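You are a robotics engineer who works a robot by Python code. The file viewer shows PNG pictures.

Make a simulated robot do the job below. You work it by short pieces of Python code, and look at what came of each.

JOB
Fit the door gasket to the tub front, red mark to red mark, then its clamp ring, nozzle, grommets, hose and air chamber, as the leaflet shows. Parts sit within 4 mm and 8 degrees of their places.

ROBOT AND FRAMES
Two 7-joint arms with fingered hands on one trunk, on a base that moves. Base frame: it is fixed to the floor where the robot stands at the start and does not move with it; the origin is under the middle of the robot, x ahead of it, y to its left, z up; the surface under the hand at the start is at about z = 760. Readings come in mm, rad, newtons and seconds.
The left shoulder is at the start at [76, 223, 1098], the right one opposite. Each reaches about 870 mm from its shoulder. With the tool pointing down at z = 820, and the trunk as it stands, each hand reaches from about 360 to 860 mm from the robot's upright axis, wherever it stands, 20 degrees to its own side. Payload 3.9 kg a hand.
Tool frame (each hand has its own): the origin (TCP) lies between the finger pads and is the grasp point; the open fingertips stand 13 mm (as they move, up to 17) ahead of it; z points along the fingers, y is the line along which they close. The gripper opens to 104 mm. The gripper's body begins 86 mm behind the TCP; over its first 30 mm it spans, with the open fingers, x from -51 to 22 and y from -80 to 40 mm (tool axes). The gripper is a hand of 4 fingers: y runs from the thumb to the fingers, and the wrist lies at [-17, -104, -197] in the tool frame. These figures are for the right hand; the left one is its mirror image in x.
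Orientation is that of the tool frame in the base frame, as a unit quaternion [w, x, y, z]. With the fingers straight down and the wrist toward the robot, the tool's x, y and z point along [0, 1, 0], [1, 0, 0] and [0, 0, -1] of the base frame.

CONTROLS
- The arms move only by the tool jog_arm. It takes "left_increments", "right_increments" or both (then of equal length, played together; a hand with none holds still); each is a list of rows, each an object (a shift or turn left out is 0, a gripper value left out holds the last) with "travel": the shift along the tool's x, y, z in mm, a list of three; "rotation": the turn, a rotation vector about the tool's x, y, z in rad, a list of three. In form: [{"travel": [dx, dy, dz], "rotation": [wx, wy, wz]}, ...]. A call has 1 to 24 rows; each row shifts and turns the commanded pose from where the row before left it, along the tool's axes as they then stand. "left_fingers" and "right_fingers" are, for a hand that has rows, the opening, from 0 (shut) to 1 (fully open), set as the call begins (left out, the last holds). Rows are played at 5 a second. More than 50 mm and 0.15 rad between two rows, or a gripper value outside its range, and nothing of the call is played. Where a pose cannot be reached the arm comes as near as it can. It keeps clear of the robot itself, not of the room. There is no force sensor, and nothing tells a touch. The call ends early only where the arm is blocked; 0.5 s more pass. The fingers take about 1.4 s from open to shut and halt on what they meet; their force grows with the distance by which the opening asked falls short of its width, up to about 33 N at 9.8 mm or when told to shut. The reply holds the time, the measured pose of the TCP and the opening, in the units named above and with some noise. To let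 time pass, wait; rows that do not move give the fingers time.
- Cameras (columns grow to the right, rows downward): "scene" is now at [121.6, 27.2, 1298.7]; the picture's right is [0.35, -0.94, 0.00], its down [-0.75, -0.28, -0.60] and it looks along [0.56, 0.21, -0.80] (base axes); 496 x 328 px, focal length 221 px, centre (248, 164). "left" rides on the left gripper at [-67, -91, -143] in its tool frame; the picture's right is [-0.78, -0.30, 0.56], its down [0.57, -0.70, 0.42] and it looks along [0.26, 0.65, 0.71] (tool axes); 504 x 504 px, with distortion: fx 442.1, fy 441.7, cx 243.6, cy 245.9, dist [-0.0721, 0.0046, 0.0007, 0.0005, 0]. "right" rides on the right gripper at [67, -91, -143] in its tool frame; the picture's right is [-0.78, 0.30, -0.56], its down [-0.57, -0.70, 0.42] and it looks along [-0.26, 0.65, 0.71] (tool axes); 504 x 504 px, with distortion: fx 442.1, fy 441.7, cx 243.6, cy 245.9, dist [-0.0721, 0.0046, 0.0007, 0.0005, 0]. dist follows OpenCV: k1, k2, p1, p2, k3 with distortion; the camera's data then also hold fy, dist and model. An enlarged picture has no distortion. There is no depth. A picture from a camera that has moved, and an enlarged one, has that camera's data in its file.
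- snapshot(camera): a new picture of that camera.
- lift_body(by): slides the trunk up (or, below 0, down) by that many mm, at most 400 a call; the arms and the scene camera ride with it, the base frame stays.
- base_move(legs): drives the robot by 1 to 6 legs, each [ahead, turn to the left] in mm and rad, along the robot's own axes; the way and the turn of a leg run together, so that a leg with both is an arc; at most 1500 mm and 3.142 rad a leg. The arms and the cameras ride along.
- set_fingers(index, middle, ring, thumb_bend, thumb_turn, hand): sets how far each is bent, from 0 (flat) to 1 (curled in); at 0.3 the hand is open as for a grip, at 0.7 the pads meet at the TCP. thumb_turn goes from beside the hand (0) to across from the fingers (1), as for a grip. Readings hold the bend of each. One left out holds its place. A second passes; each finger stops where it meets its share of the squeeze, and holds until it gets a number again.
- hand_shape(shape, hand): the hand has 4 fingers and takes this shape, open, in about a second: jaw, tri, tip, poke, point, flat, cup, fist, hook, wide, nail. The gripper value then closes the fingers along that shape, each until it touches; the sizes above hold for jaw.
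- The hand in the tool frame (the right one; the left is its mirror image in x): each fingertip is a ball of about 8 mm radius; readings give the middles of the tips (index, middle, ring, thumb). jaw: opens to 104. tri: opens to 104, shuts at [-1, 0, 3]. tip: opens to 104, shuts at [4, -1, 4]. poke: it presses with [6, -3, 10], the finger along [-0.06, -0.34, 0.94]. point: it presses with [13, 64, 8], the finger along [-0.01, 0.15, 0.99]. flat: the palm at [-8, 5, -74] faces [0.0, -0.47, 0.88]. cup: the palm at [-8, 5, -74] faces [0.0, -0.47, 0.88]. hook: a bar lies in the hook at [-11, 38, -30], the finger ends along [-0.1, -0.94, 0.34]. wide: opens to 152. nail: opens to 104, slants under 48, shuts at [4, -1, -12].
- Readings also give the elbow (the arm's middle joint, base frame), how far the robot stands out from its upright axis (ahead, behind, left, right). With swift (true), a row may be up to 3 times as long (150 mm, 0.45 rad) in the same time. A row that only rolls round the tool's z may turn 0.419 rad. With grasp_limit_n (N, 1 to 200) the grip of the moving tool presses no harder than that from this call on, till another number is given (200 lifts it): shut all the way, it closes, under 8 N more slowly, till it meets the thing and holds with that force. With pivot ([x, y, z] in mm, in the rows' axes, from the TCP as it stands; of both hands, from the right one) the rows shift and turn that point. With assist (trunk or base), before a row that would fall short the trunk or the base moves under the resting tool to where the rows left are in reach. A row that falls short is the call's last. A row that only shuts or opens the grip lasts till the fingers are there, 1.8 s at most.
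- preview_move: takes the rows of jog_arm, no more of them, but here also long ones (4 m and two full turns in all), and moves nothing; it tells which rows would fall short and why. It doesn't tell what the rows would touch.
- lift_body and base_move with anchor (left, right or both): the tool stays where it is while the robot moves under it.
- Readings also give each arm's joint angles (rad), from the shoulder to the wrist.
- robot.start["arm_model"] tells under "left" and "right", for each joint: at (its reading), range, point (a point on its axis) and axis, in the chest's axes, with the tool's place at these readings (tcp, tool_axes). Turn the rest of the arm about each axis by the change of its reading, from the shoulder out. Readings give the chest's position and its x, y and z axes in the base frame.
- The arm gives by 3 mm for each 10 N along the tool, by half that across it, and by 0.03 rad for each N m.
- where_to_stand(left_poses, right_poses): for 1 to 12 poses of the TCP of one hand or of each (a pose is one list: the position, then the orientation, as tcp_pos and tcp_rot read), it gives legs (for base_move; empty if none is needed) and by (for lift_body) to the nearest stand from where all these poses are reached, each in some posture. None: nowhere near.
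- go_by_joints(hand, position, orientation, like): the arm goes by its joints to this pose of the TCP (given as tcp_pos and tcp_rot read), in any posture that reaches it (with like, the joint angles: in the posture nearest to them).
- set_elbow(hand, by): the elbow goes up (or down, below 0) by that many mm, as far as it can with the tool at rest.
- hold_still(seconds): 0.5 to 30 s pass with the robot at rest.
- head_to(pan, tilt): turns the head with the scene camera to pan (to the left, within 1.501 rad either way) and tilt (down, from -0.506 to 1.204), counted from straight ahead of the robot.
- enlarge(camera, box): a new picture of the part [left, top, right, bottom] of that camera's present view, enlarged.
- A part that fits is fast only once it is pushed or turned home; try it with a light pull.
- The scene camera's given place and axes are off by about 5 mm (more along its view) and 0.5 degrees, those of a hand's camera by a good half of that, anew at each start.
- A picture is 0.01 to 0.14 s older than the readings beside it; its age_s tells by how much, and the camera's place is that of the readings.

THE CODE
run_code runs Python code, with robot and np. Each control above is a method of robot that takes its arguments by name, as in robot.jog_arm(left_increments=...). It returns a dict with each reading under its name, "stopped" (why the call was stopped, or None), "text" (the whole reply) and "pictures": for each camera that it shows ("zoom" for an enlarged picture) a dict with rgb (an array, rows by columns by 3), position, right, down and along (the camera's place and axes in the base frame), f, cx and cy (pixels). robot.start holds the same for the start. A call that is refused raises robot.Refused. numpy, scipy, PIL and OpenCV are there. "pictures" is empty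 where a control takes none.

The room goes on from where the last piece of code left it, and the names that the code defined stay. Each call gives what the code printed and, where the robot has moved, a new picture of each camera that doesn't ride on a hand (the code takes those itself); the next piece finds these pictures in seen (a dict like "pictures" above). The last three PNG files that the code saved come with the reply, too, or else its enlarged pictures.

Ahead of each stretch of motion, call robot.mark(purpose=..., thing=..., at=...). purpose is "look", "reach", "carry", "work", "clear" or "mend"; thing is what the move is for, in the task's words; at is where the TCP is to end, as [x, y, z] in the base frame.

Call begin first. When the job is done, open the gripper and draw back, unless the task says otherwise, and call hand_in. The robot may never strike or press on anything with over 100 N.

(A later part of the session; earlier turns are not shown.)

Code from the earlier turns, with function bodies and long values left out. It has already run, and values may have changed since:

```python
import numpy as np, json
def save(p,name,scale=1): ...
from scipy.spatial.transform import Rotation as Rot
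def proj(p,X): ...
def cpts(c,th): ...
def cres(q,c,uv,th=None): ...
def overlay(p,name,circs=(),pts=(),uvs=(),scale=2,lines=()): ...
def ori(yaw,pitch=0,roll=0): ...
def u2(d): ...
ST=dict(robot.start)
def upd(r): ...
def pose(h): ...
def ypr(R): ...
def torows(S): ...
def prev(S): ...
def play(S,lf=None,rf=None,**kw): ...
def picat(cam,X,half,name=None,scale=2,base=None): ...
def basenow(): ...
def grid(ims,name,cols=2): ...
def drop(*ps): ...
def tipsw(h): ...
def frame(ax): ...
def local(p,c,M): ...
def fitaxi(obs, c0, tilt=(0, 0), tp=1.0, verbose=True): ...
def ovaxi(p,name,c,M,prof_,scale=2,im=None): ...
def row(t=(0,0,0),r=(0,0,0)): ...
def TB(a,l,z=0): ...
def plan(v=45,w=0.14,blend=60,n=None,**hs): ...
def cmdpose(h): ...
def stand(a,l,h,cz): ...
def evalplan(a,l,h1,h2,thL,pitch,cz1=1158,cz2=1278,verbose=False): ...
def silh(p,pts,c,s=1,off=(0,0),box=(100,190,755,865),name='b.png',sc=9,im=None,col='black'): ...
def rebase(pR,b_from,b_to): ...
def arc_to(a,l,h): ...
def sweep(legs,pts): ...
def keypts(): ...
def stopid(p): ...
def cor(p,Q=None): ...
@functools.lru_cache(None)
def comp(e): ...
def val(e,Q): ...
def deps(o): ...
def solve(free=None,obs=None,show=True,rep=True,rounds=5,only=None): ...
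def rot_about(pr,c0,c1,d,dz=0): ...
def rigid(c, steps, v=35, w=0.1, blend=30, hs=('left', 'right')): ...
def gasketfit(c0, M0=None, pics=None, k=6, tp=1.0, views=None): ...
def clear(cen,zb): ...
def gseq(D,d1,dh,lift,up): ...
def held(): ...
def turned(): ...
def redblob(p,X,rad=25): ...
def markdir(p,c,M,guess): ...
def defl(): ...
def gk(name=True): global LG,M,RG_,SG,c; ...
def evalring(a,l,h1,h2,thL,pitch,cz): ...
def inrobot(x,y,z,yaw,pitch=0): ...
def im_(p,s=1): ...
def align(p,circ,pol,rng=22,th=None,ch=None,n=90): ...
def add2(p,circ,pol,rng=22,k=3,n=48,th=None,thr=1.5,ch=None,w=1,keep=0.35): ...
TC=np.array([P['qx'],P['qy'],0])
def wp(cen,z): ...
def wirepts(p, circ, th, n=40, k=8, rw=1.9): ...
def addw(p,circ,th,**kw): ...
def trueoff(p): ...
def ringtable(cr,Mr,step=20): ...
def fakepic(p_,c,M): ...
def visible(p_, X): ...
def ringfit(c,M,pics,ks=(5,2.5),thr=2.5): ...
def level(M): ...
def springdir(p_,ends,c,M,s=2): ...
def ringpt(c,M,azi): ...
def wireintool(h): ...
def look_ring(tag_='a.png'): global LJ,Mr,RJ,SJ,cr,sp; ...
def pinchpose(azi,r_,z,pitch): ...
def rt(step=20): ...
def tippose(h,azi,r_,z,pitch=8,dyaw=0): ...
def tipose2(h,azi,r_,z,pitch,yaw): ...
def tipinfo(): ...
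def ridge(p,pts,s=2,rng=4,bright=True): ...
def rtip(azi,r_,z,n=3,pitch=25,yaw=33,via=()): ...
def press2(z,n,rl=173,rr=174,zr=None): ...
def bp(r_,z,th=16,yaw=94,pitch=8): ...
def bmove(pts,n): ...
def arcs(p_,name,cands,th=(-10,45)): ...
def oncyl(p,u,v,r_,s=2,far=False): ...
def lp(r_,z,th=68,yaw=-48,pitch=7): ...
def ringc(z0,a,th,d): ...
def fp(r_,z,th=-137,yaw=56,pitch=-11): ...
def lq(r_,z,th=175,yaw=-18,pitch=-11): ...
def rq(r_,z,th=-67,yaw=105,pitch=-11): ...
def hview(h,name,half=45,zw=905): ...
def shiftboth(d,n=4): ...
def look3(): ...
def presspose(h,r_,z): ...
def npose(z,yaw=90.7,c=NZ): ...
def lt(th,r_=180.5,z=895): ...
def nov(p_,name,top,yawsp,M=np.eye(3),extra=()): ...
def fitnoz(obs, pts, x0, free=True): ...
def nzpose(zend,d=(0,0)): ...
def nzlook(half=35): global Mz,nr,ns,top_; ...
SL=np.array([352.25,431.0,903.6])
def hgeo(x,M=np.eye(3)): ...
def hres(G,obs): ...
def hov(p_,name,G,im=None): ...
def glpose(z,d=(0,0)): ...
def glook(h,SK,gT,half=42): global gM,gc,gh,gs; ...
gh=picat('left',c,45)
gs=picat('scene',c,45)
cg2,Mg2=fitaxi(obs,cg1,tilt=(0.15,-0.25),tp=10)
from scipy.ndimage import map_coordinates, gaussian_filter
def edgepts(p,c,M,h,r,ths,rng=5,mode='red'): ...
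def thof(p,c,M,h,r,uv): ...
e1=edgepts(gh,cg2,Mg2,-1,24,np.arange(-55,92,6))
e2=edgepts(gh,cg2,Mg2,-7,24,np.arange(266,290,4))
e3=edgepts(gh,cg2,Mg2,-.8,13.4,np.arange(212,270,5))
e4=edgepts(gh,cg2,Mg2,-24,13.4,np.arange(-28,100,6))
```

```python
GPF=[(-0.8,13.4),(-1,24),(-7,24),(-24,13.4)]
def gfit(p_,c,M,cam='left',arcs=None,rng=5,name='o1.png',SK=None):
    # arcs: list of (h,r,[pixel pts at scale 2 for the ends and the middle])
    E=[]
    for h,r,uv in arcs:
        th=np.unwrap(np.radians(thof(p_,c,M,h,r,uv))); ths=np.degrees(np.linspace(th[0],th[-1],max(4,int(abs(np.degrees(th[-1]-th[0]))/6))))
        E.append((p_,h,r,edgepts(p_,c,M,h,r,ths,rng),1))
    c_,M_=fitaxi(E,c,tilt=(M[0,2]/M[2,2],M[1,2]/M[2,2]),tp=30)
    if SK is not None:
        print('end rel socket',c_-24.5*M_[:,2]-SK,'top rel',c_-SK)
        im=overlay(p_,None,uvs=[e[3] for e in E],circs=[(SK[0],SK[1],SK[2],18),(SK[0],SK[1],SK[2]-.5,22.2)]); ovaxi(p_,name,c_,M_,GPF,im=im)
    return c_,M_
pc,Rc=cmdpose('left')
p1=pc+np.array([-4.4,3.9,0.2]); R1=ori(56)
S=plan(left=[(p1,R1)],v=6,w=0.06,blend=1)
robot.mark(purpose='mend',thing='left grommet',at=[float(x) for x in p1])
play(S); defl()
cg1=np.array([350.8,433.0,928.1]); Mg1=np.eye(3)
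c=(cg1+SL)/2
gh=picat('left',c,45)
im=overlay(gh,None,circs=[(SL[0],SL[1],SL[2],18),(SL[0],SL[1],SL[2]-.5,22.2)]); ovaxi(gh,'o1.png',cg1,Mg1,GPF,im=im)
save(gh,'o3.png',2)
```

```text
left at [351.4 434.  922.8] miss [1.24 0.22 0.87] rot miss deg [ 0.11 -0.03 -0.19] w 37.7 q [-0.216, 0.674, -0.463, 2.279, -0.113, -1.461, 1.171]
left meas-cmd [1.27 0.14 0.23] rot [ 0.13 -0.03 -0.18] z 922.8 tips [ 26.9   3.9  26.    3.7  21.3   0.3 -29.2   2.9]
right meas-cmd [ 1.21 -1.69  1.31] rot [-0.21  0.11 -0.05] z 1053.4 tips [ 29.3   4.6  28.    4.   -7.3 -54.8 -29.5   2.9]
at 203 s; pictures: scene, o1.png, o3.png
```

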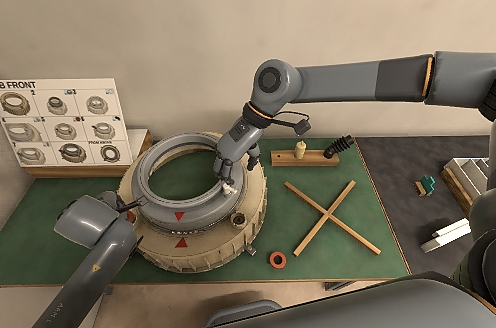

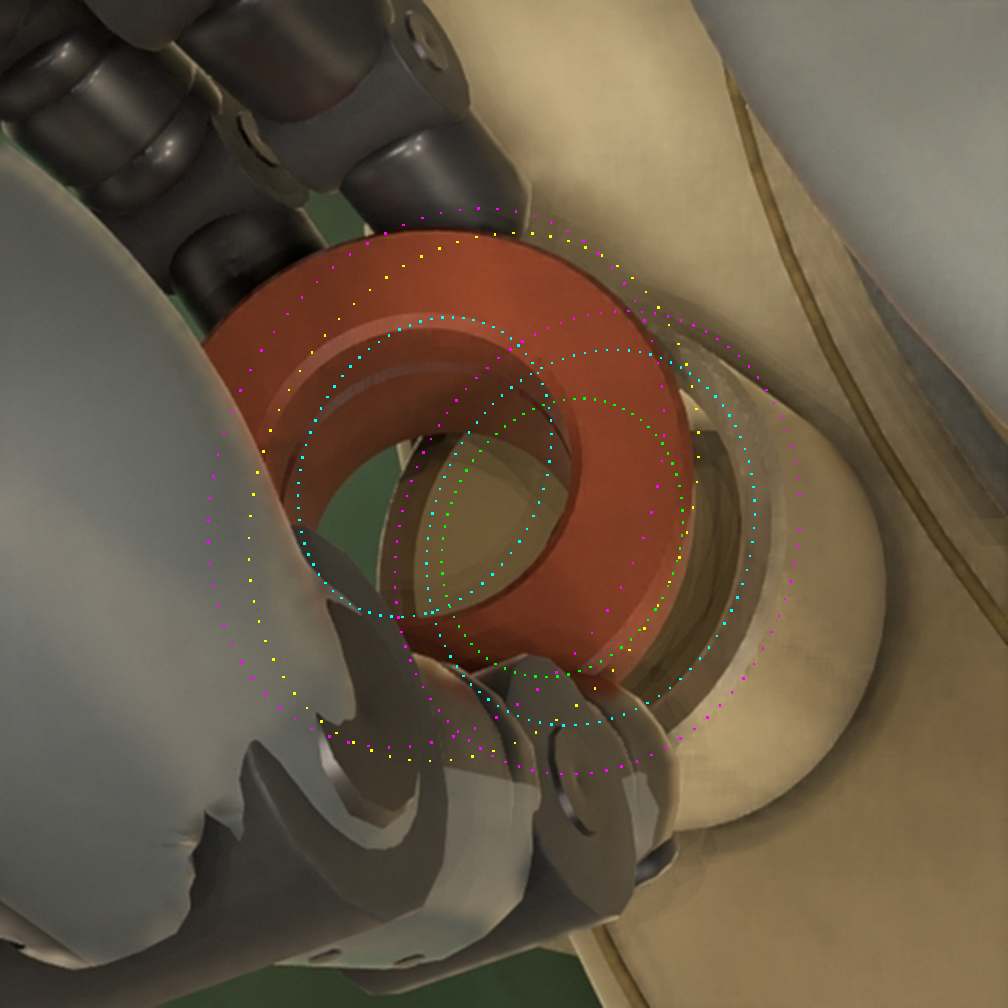

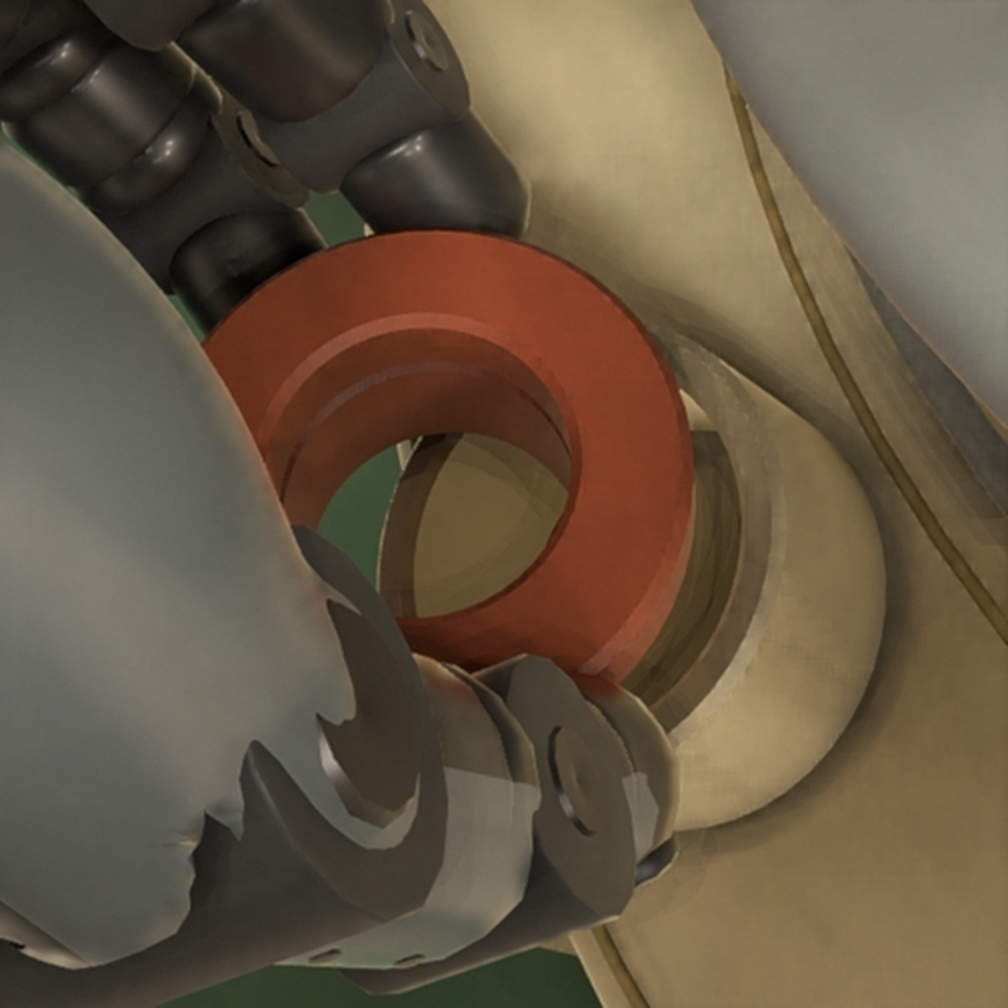

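```python
obs=[(gh,-1,24,[(205,343),(270,280),(350,240),(440,229),(520,241),(600,283),(655,340),(685,410),(692,480)],2),
     (gh,-0.8,13.4,[(280,430),(320,375),(380,336),(440,328),(500,345),(550,390),(572,460),(560,530),(520,585),(460,614),(405,618)],2),
     (gh,-24,13.4,[(320,520),(355,470),(410,439),(460,433),(520,447),(565,488)],2)]
cg2,Mg2=fitaxi(obs,cg1,tilt=(0.3,-0.3),tp=10)
arcs=[(-1,24,[(215,330),(440,229),(655,340),(692,470)]),(-7,24,[(690,530),(630,675)]),(-.8,13.4,[(565,510),(415,618)]),(-24,13.4,[(325,510),(460,433),(560,480)])]
cg2,Mg2=gfit(gh,cg2,Mg2,arcs=arcs,SK=SL)
print('tilt',np.degrees(np.arccos(Mg2[2,2])),np.degrees(np.arctan2(Mg2[1,2],Mg2[0,2])))
p,R=pose('left'); print('in tool',R.T@(cg2-p),R.T@Mg2[:,2])
T=tipsw('left'); L=(T-cg2)@Mg2; print('tips in grommet frame r,h',np.c_[np.hypot(L[:,0],L[:,1]),L[:,2],np.degrees(np.arctan2(L[:,1],L[:,0]))])
print({k:v for k,v in ST.items() if 'left' in k})
gs=picat('scene',c,45,'o2.png')
```

```text
centre [350.55 432.97 927.28] tilt deg x,y [ 18.62 -22.3 ] rms 0.15
centre [350.4  431.96 929.17] tilt deg x,y [ 18.51 -21.25] rms 0.16
end rel socket [-9.15  9.43  3.78] top rel [-1.85  0.96 25.57]
tilt 27.165200277413657 -49.2810886946775
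in tool [-0.32 -2.24 -6.38] [-0.44 -0.12 -0.89]
tips in grommet frame r,h [[  31.05   -8.56   33.45]
 [  26.95  -17.09   68.97]
 [  32.38  -22.23  106.96]
 [  28.05   -5.11 -114.01]]
{'left_tcp_pos': [351.4, 434.0, 922.8], 'left_tcp_rot': [0.0, 0.294, 0.956, 0.001], 'left_gripper_width': 37.7, 'left_shape': 'jaw', 'left_bend': [0.55, 0.56, 0.6, 0.55, 1.0], 'left_fingertips': [[-9.4, 26.9, 3.9], [10.6, 26.0, 3.7], [30.4, 21.3, 0.3], [-0.3, -29.2, 2.9]], 'left_joint angles': [-0.216, 0.674, -0.463, 2.279, -0.113, -1.461, 1.171], 'left_elbow': [-64.6, 360.9, 1061.8], 'trunk travel left (down, up)': [-747.0, 193.0], "left joints allow a turn about the tool's z of": [4.712, -1.222]}
at 203 s; pictures: o1.png, o2.png
```

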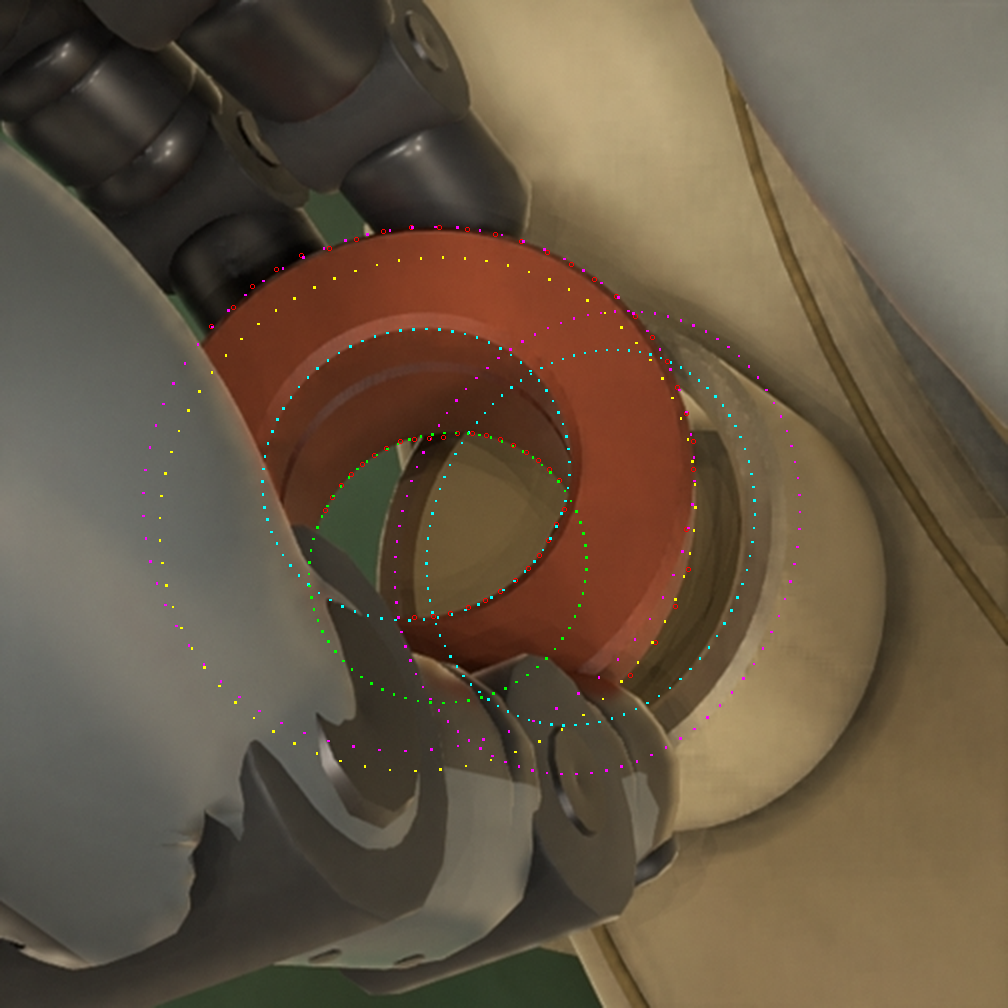

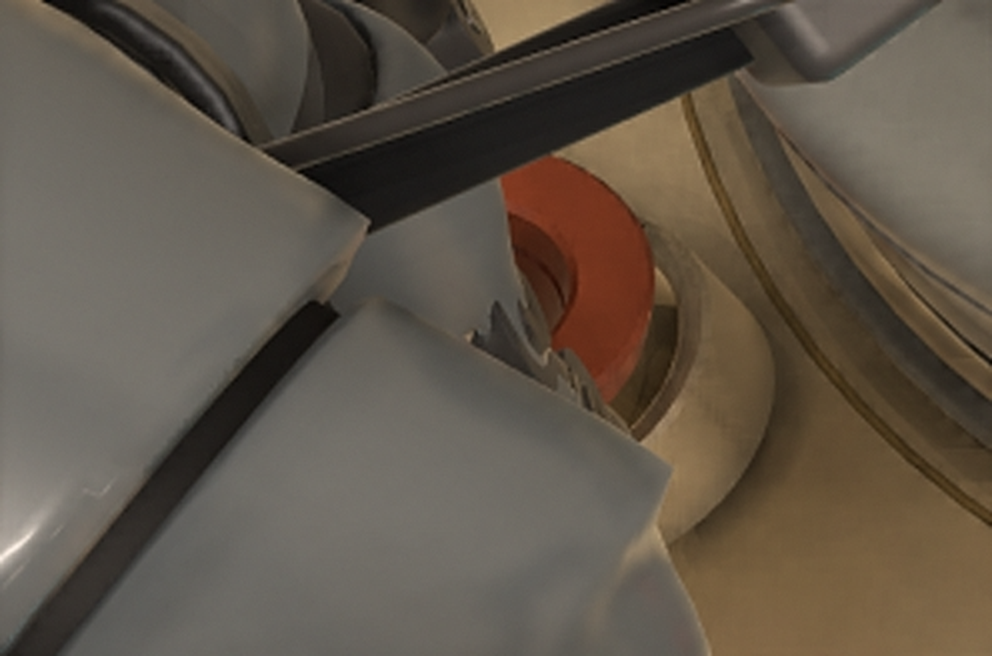

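```python
p,R=pose('left'); pc,Rc=cmdpose('left')
axg=Mg2[:,2]; E=cg2-24.5*axg; e_t=R.T@(E-p); g_t=R.T@(cg2-p); g_M=R.T@Mg2
rv=np.cross(axg,[0,0,1]); rv=rv/np.linalg.norm(rv)*np.radians(15)
Rn=Rot.from_rotvec(rv).as_matrix()@R
PK=np.r_[np.array(TC[:2])+207*u2(126)[:2],886.0]
pn=PK-Rn@e_t
print(pn,ypr(Rn))
W=[(pc+[0,0,14],Rc),(pn+[0,0,32],Rn),(pn+[0,0,8],Rn),(pn,Rn)]
S=plan(left=W,v=16,w=0.1,blend=10)
r=prev(S)
gs=picat('scene',PK,70); overlay(gs,'o1.png',circs=[(PK[0],PK[1],881,17),(PK[0],PK[1],905,24),(TC[0],TC[1],881,238),(TC[0],TC[1],881,180)]);
```

```text
[413.89 487.27 903.56] [ 55.35   3.76 -14.47]
11 rows: every row is in reach
left fingertips at the last pose, as now bent (base frame): [[438.0, 504.0, 900.0], [421.0, 514.0, 896.0], [401.0, 521.0, 894.0], [398.0, 463.0, 902.0]]
at 203 s; pictures: scene, o1.png
```

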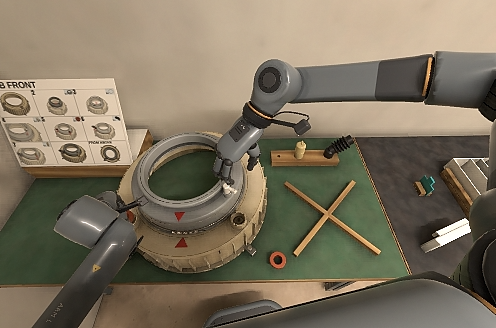

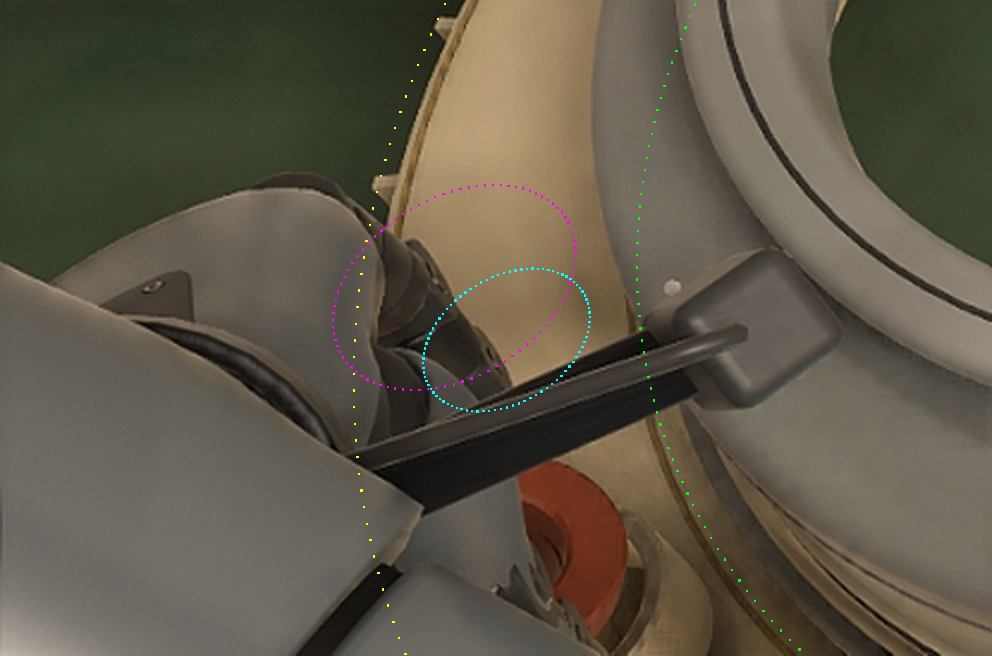

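```python
PK=np.r_[np.array(TC[:2])+205*u2(126)[:2],886.0]; pn=PK-Rn@e_t
W=[(pc+[0,0,14],Rc),(pn+[0,0,32],Rn),(pn+[0,0,8],Rn),(pn+[0,0,1],Rn)]
S=plan(left=W,v=16,w=0.1,blend=10)
robot.mark(purpose='mend',thing='left grommet',at=[float(x) for x in pn])
play(S); defl()
p,R=pose('left'); cg1=p+R@g_t; Mg1=R@g_M
gh=picat('left',cg1-[0,0,12],45); ovaxi(gh,'o1.png',cg1,Mg1,GPF)
gs=picat('scene',cg1-[0,0,12],45); ovaxi(gs,'o2.png',cg1,Mg1,GPF); print(cg1,Mg1[:,2])
```

```text
left at [415.9 487.1 903.8] miss [ 0.84  1.45 -0.76] rot miss deg [-0.05 -0.06 -0.21] w 36.0 q [-0.096, 0.616, -0.284, 2.039, 0.201, -1.201, 1.084]
left meas-cmd [ 0.92  1.41 -0.56] rot [-0.08 -0.06 -0.22] z 903.8 tips [ 28.    4.3  27.2   4.1  21.3   0.3 -27.9   3.3]
right meas-cmd [ 1.41 -1.29  1.11] rot [-0.21  0.11 -0.05] z 1053.2 tips [ 29.3   4.6  28.    4.   -7.3 -54.8 -29.5   2.9]
[413.79 486.34 910.19] [ 0.14 -0.16  0.98]
at 206 s; pictures: scene, o1.png, o2.png
```

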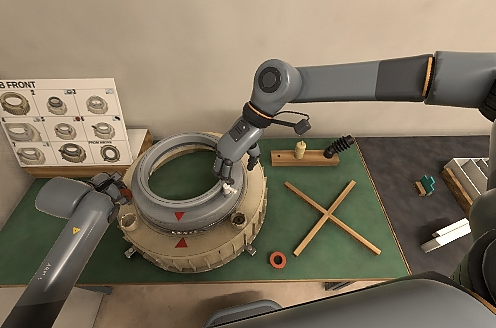

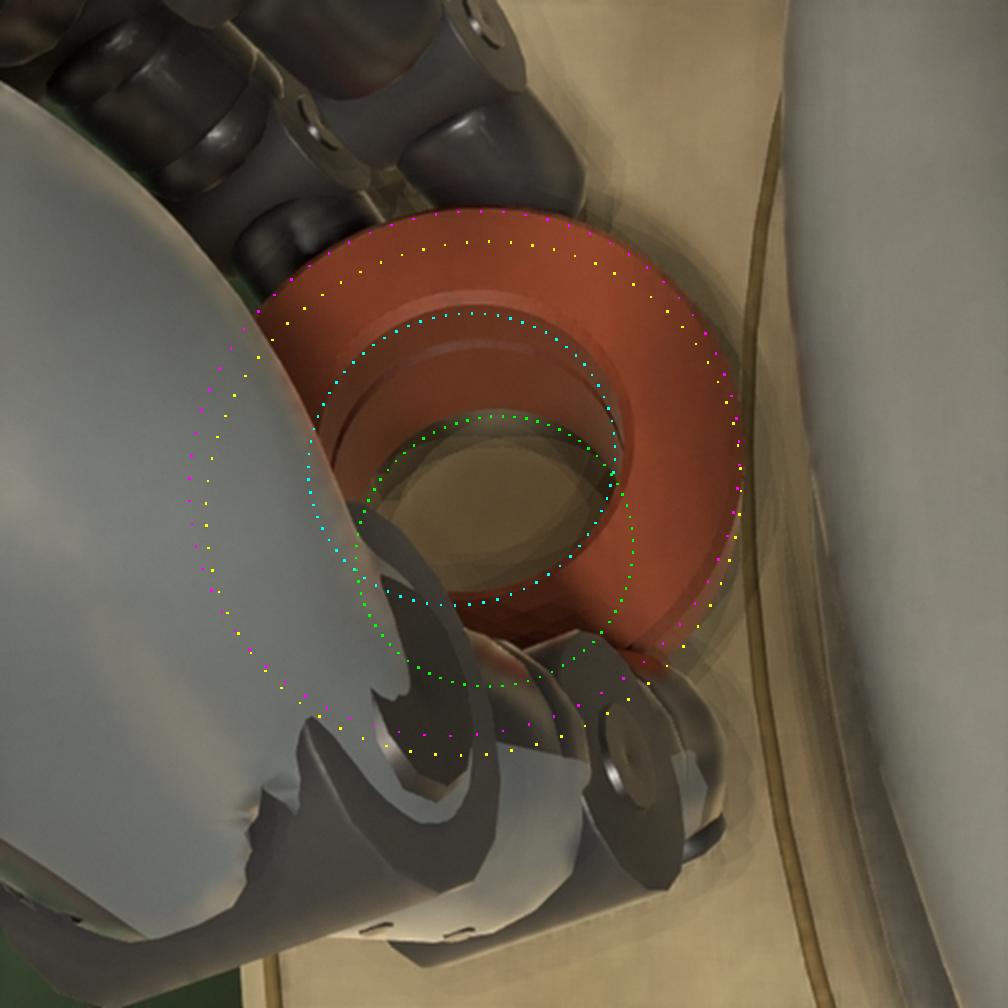

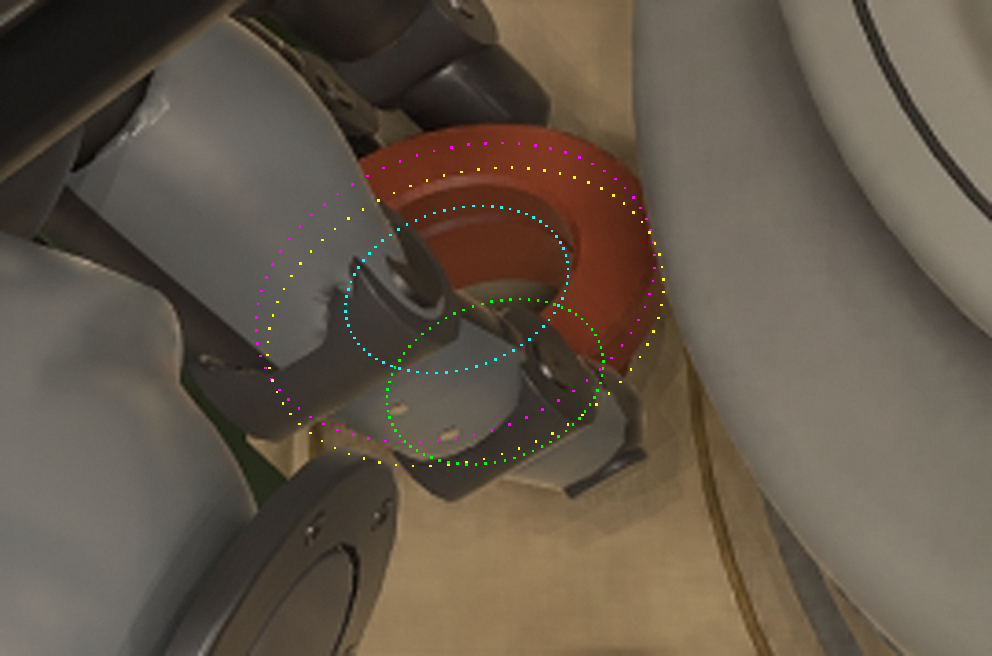

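```python
pc,Rc=cmdpose('left')
Rg=ori(56); GK=np.r_[PK[:2]+[1.2,0.8],905.5]
p1=GK-Rg@np.array([1.0,0.8,0])
S=plan(left=[(p1,Rg)],n=4)
S['left']=[S['left'][0]]*3+S['left']
robot.mark(purpose='mend',thing='left grommet',at=[float(x) for x in p1])
play(S,lf=0.62); defl()
gh=picat('left',GK-[0,0,12],45); ovaxi(gh,'o1.png',GK,np.eye(3),GPF); save(gh,'o2.png',2)
```

```text
left at [411.6 489.4 907.3] miss [0.42 1.03 1.8 ] rot miss deg [ 0.11 -0.03 -0.19] w 68.5 q [-0.002, 0.642, -0.429, 2.018, 0.002, -1.391, 1.114]
left meas-cmd [-0.12  1.61  2.07] rot [ 0.13 -0.03 -0.19] z 907.3 tips [ 40.1   3.7  40.    3.7  40.5   0.5 -41.7   2.5]
right meas-cmd [ 1.11 -0.99  1.21] rot [-0.21  0.11 -0.05] z 1053.3 tips [ 29.3   4.6  28.    4.   -7.3 -54.8 -29.5   2.9]
at 209 s; pictures: scene, o1.png, o2.png
```

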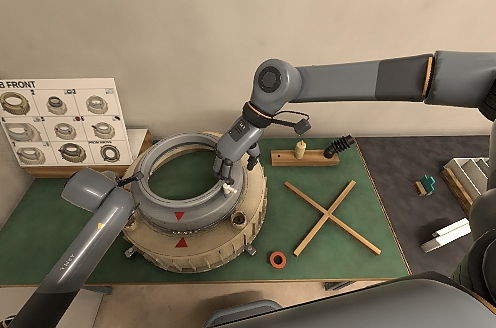

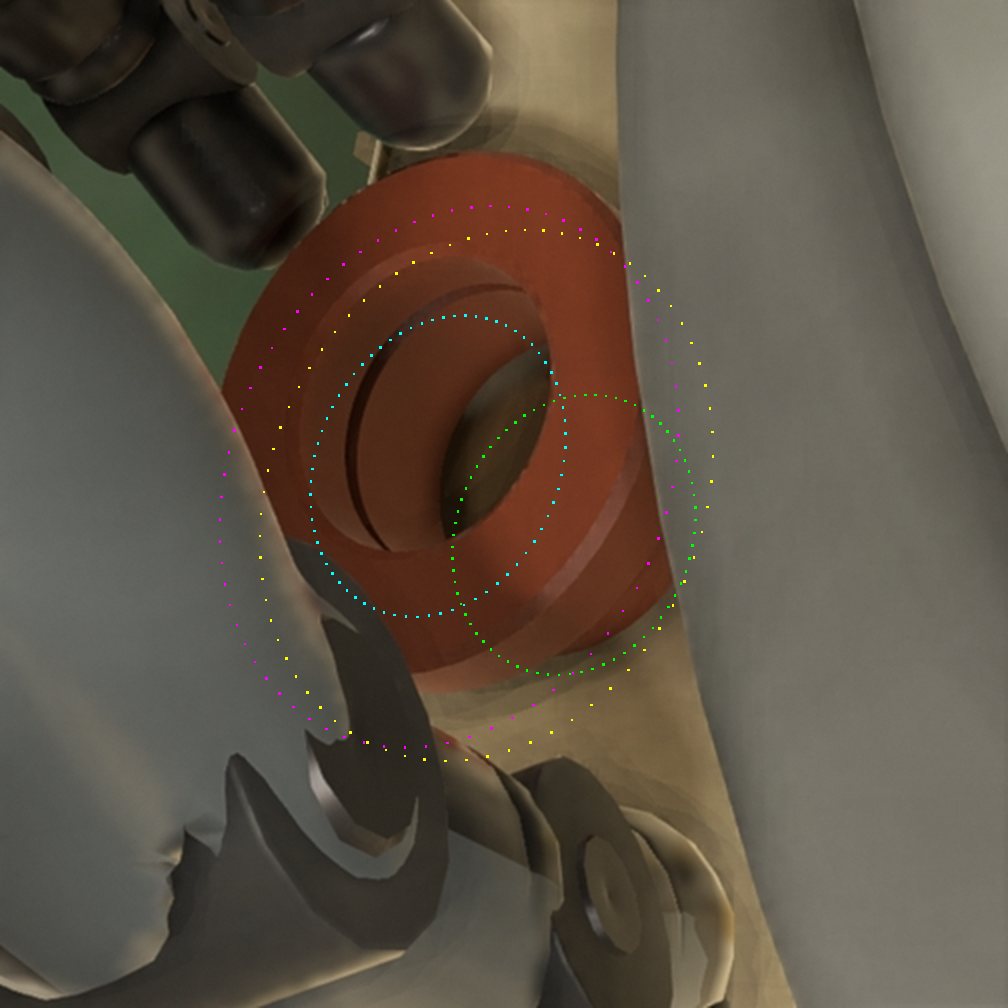

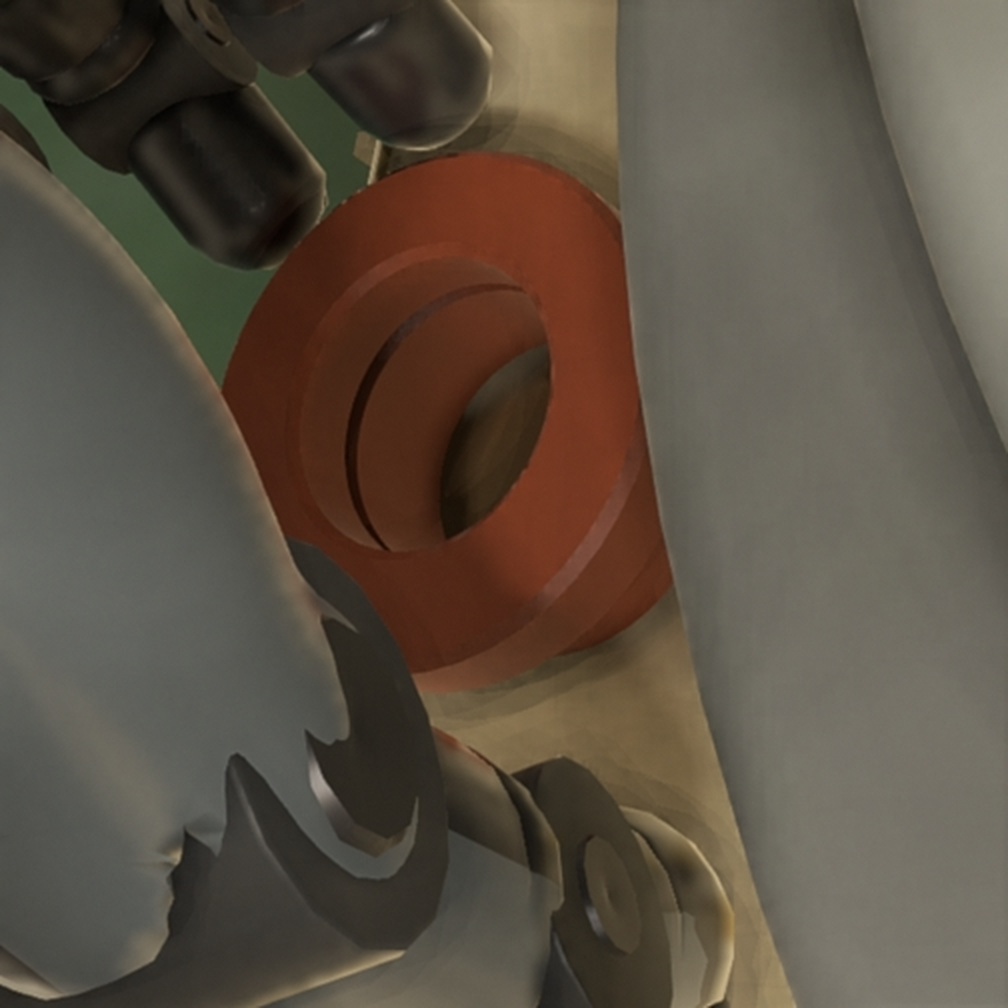

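```python
obs=[(gh,-1,24,[(225,385),(270,275),(340,200),(420,160),(490,153),(560,172),(610,208)],2),
     (gh,-7,24,[(660,545),(610,610),(540,665),(470,690)],2),
     (gh,-24,13.4,[(443,510),(450,440),(490,378),(540,348)],2)]
cg2,Mg2=fitaxi(obs,GK+[3,4,0],tilt=(0,0),tp=.01)
arcs=[(-1,24,[(228,370),(420,160),(605,203)]),(-7,24,[(535,668),(435,692)]),(-.8,13.4,[(550,400),(465,533)]),(-24,13.4,[(444,510),(490,378),(535,350)])]
cg2,Mg2=gfit(gh,cg2,Mg2,arcs=arcs,SK=SL)
z1=picat('left',cg2+[2,-16,-18],16,'o2.png')
im=ovaxi(z1,'o2.png',cg2,Mg2,[(-24.5,16),(-24.5,17),(-24.5,18),(-7,24)])
p,R=pose('left'); print(R.T@(cg2-p))
```

```text
centre [414.79 492.89 906.81] tilt deg x,y [-0.32 -0.44] rms 0.2
centre [414.82 493.68 905.9 ] tilt deg x,y [-0.78 -0.28] rms 0.1
end rel socket [ 62.9   62.81 -22.2 ] top rel [62.57 62.68  2.3 ]
[-0.26  5.35  1.41]
at 209 s; pictures: o1.png, o2.png
```

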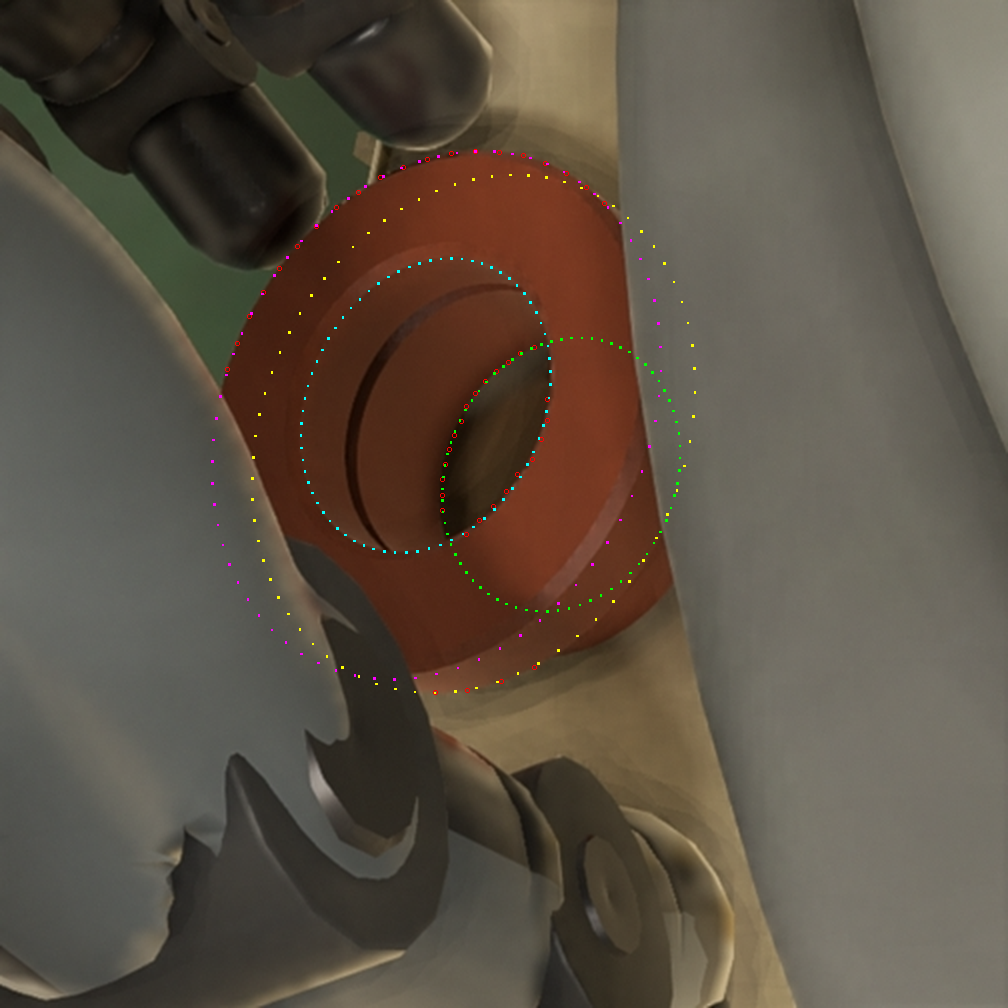

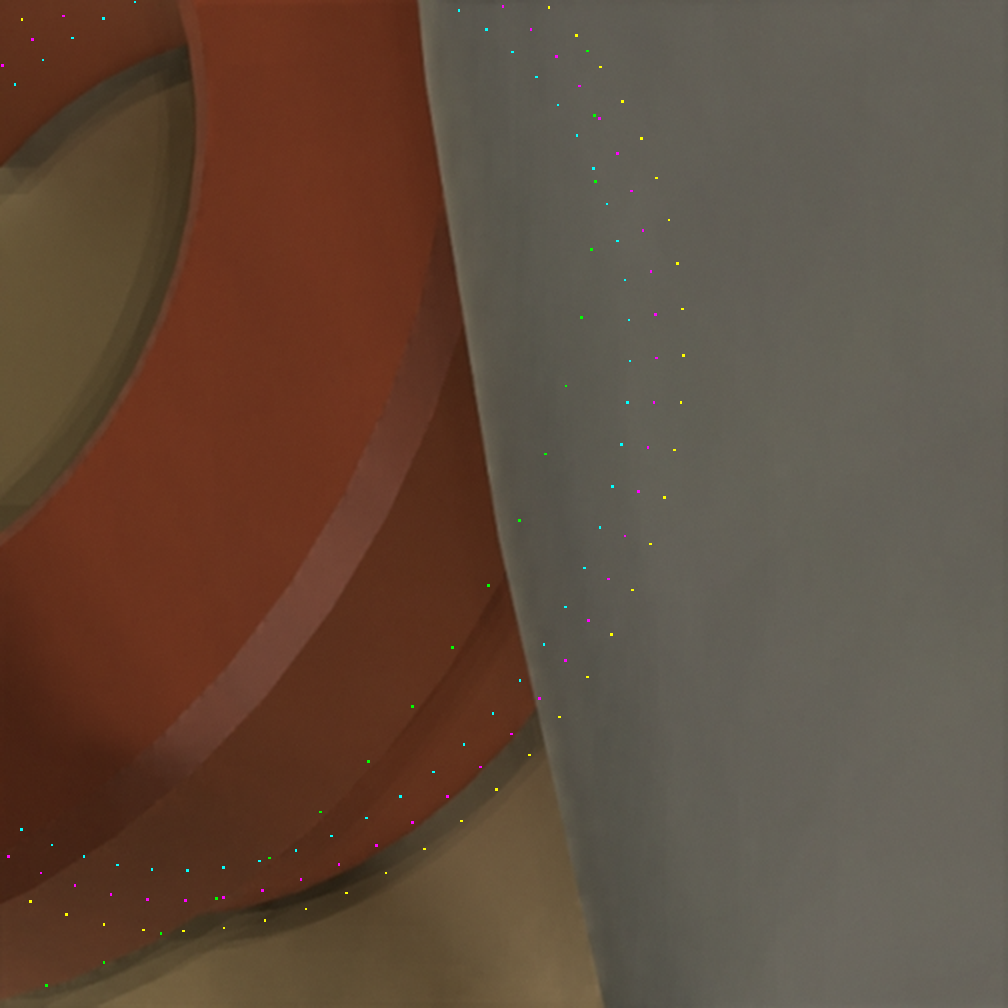

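```python
pc,Rc=cmdpose('left'); p,R=pose('left')
gt=R.T@(cg2-p)
p1=pc+Rc@np.array([gt[0]-0.6,gt[1]-0.8,0.4])
robot.mark(purpose='mend',thing='left grommet',at=[float(x) for x in p1])
S=plan(left=[(p1,Rc)],n=2); play(S)
r=upd(robot.jog_arm(left_increments=[row()],left_fingers=0.28,grasp_limit_n=28))
print(ST['left_gripper_width'],ST['left_fingertips'])
p,R=pose('left'); gT1=np.array([0.6,0.8,1.0]); c0=p+R@gT1
gh=picat('left',c0-[0,0,12],45); ovaxi(gh,'o1.png',c0,np.eye(3),GPF)
```

```text
left at [415.8 491.5 905.3] miss [0.83 0.42 0.48] rot miss deg [-0.01 -0.11 -0.19] w 68.5 q [0.009, 0.639, -0.429, 2.002, 0.005, -1.386, 1.11]
38.5 [[-8.9, 26.3, 3.9], [11.2, 26.5, 3.5], [31.0, 20.9, 0.5], [0.6, -29.6, 3.5]]
at 210 s; pictures: scene, o1.png
```

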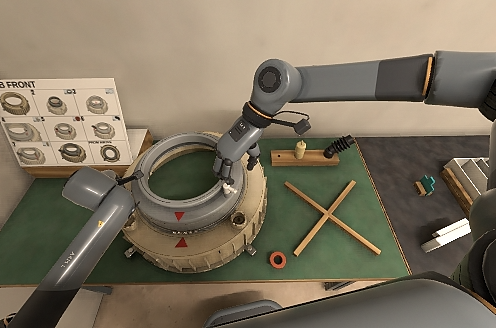

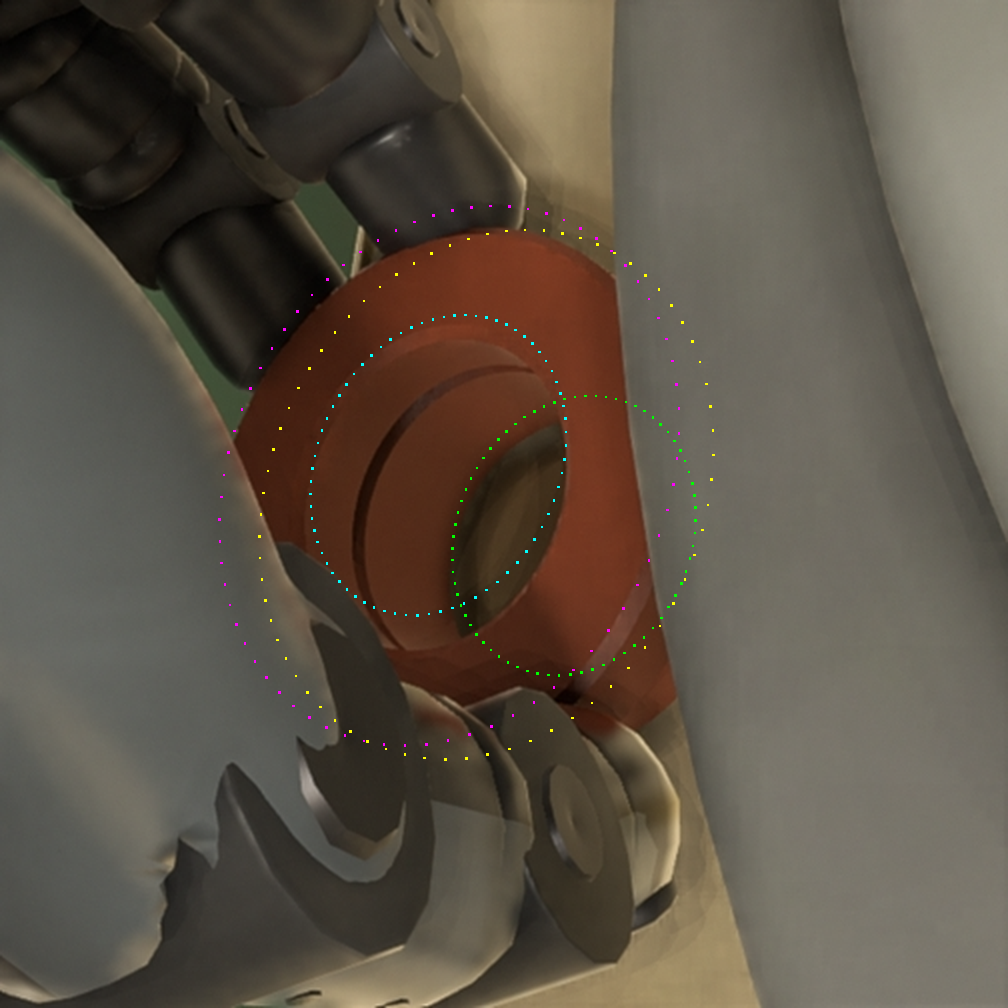

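```python
obs=[(gh,-1,24,[(237,437),(280,358),(350,280),(420,241),(490,228),(560,243),(612,278)],2),
     (gh,-.8,13.4,[(566,460),(555,540),(520,598),(470,635),(420,650)],2),
     (gh,-24,13.4,[(458,620),(460,545),(500,465),(555,424)],2)]
cg2,Mg2=fitaxi(obs,c0,tilt=(0,0),tp=.01)
arcs=[(-1,24,[(240,430),(420,241),(600,268)]),(-.8,13.4,[(566,470),(480,630)]),(-24,13.4,[(457,610),(500,465),(548,428)])]
cg2,Mg2=gfit(gh,cg2,Mg2,arcs=arcs,SK=SL)
p,R=pose('left'); g_t=R.T@(cg2-p); g_M=R.T@Mg2; print(g_t,g_M[:,2])
pc,Rc=cmdpose('left')
tgt=SL+[0,0,24.5+4]-Rg@g_t
W=[(pc+[0,0,32],Rg),(tgt+[0,0,6],Rg),(tgt,Rg)]
S=plan(left=W,v=18,blend=10)
robot.mark(purpose='carry',thing='left grommet',at=[float(x) for x in tgt])
play(S); defl()
p,R=pose('left'); cg1=p+R@g_t; Mg1=R@g_M
gh=picat('left',(cg1+SL)/2,45)
im=overlay(gh,None,circs=[(SL[0],SL[1],SL[2],18),(SL[0],SL[1],SL[2]-.5,22.2),(SL[0],SL[1],881,22.2)]); ovaxi(gh,'o1.png',cg1,Mg1,GPF+[(-24.5,17.1)],im=im)
z1=picat('left',SL+[4,-16,0],16,'o2.png')
```

```text
centre [413.35 489.3  906.1 ] tilt deg x,y [-0.51  0.04] rms 0.14
centre [413.34 489.51 906.08] tilt deg x,y [-0.31 -0.39] rms 0.15
end rel socket [ 61.23  58.68 -22.02] top rel [61.09 58.51  2.48]
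[ 0.8  -2.83 -0.99] [-0.   -0.01 -1.  ]
left at [355.5 434.9 931. ] miss [ 1.    2.   -0.11] rot miss deg [-0.03 -0.11 -0.33] w 34.6 q [-0.199, 0.663, -0.456, 2.29, -0.105, -1.489, 1.154]
left meas-cmd [0.9  1.77 0.07] rot [-0.03 -0.1  -0.33] z 931.0 tips [ 26.3   3.9  24.8   3.8  17.9  -0.5 -29.6   3.5]
right meas-cmd [ 1.21 -0.99  1.11] rot [-0.21  0.11 -0.05] z 1053.2 tips [ 29.3   4.6  28.    4.   -7.3 -54.8 -29.5   2.9]
at 213 s; pictures: scene, o1.png, o2.png
```

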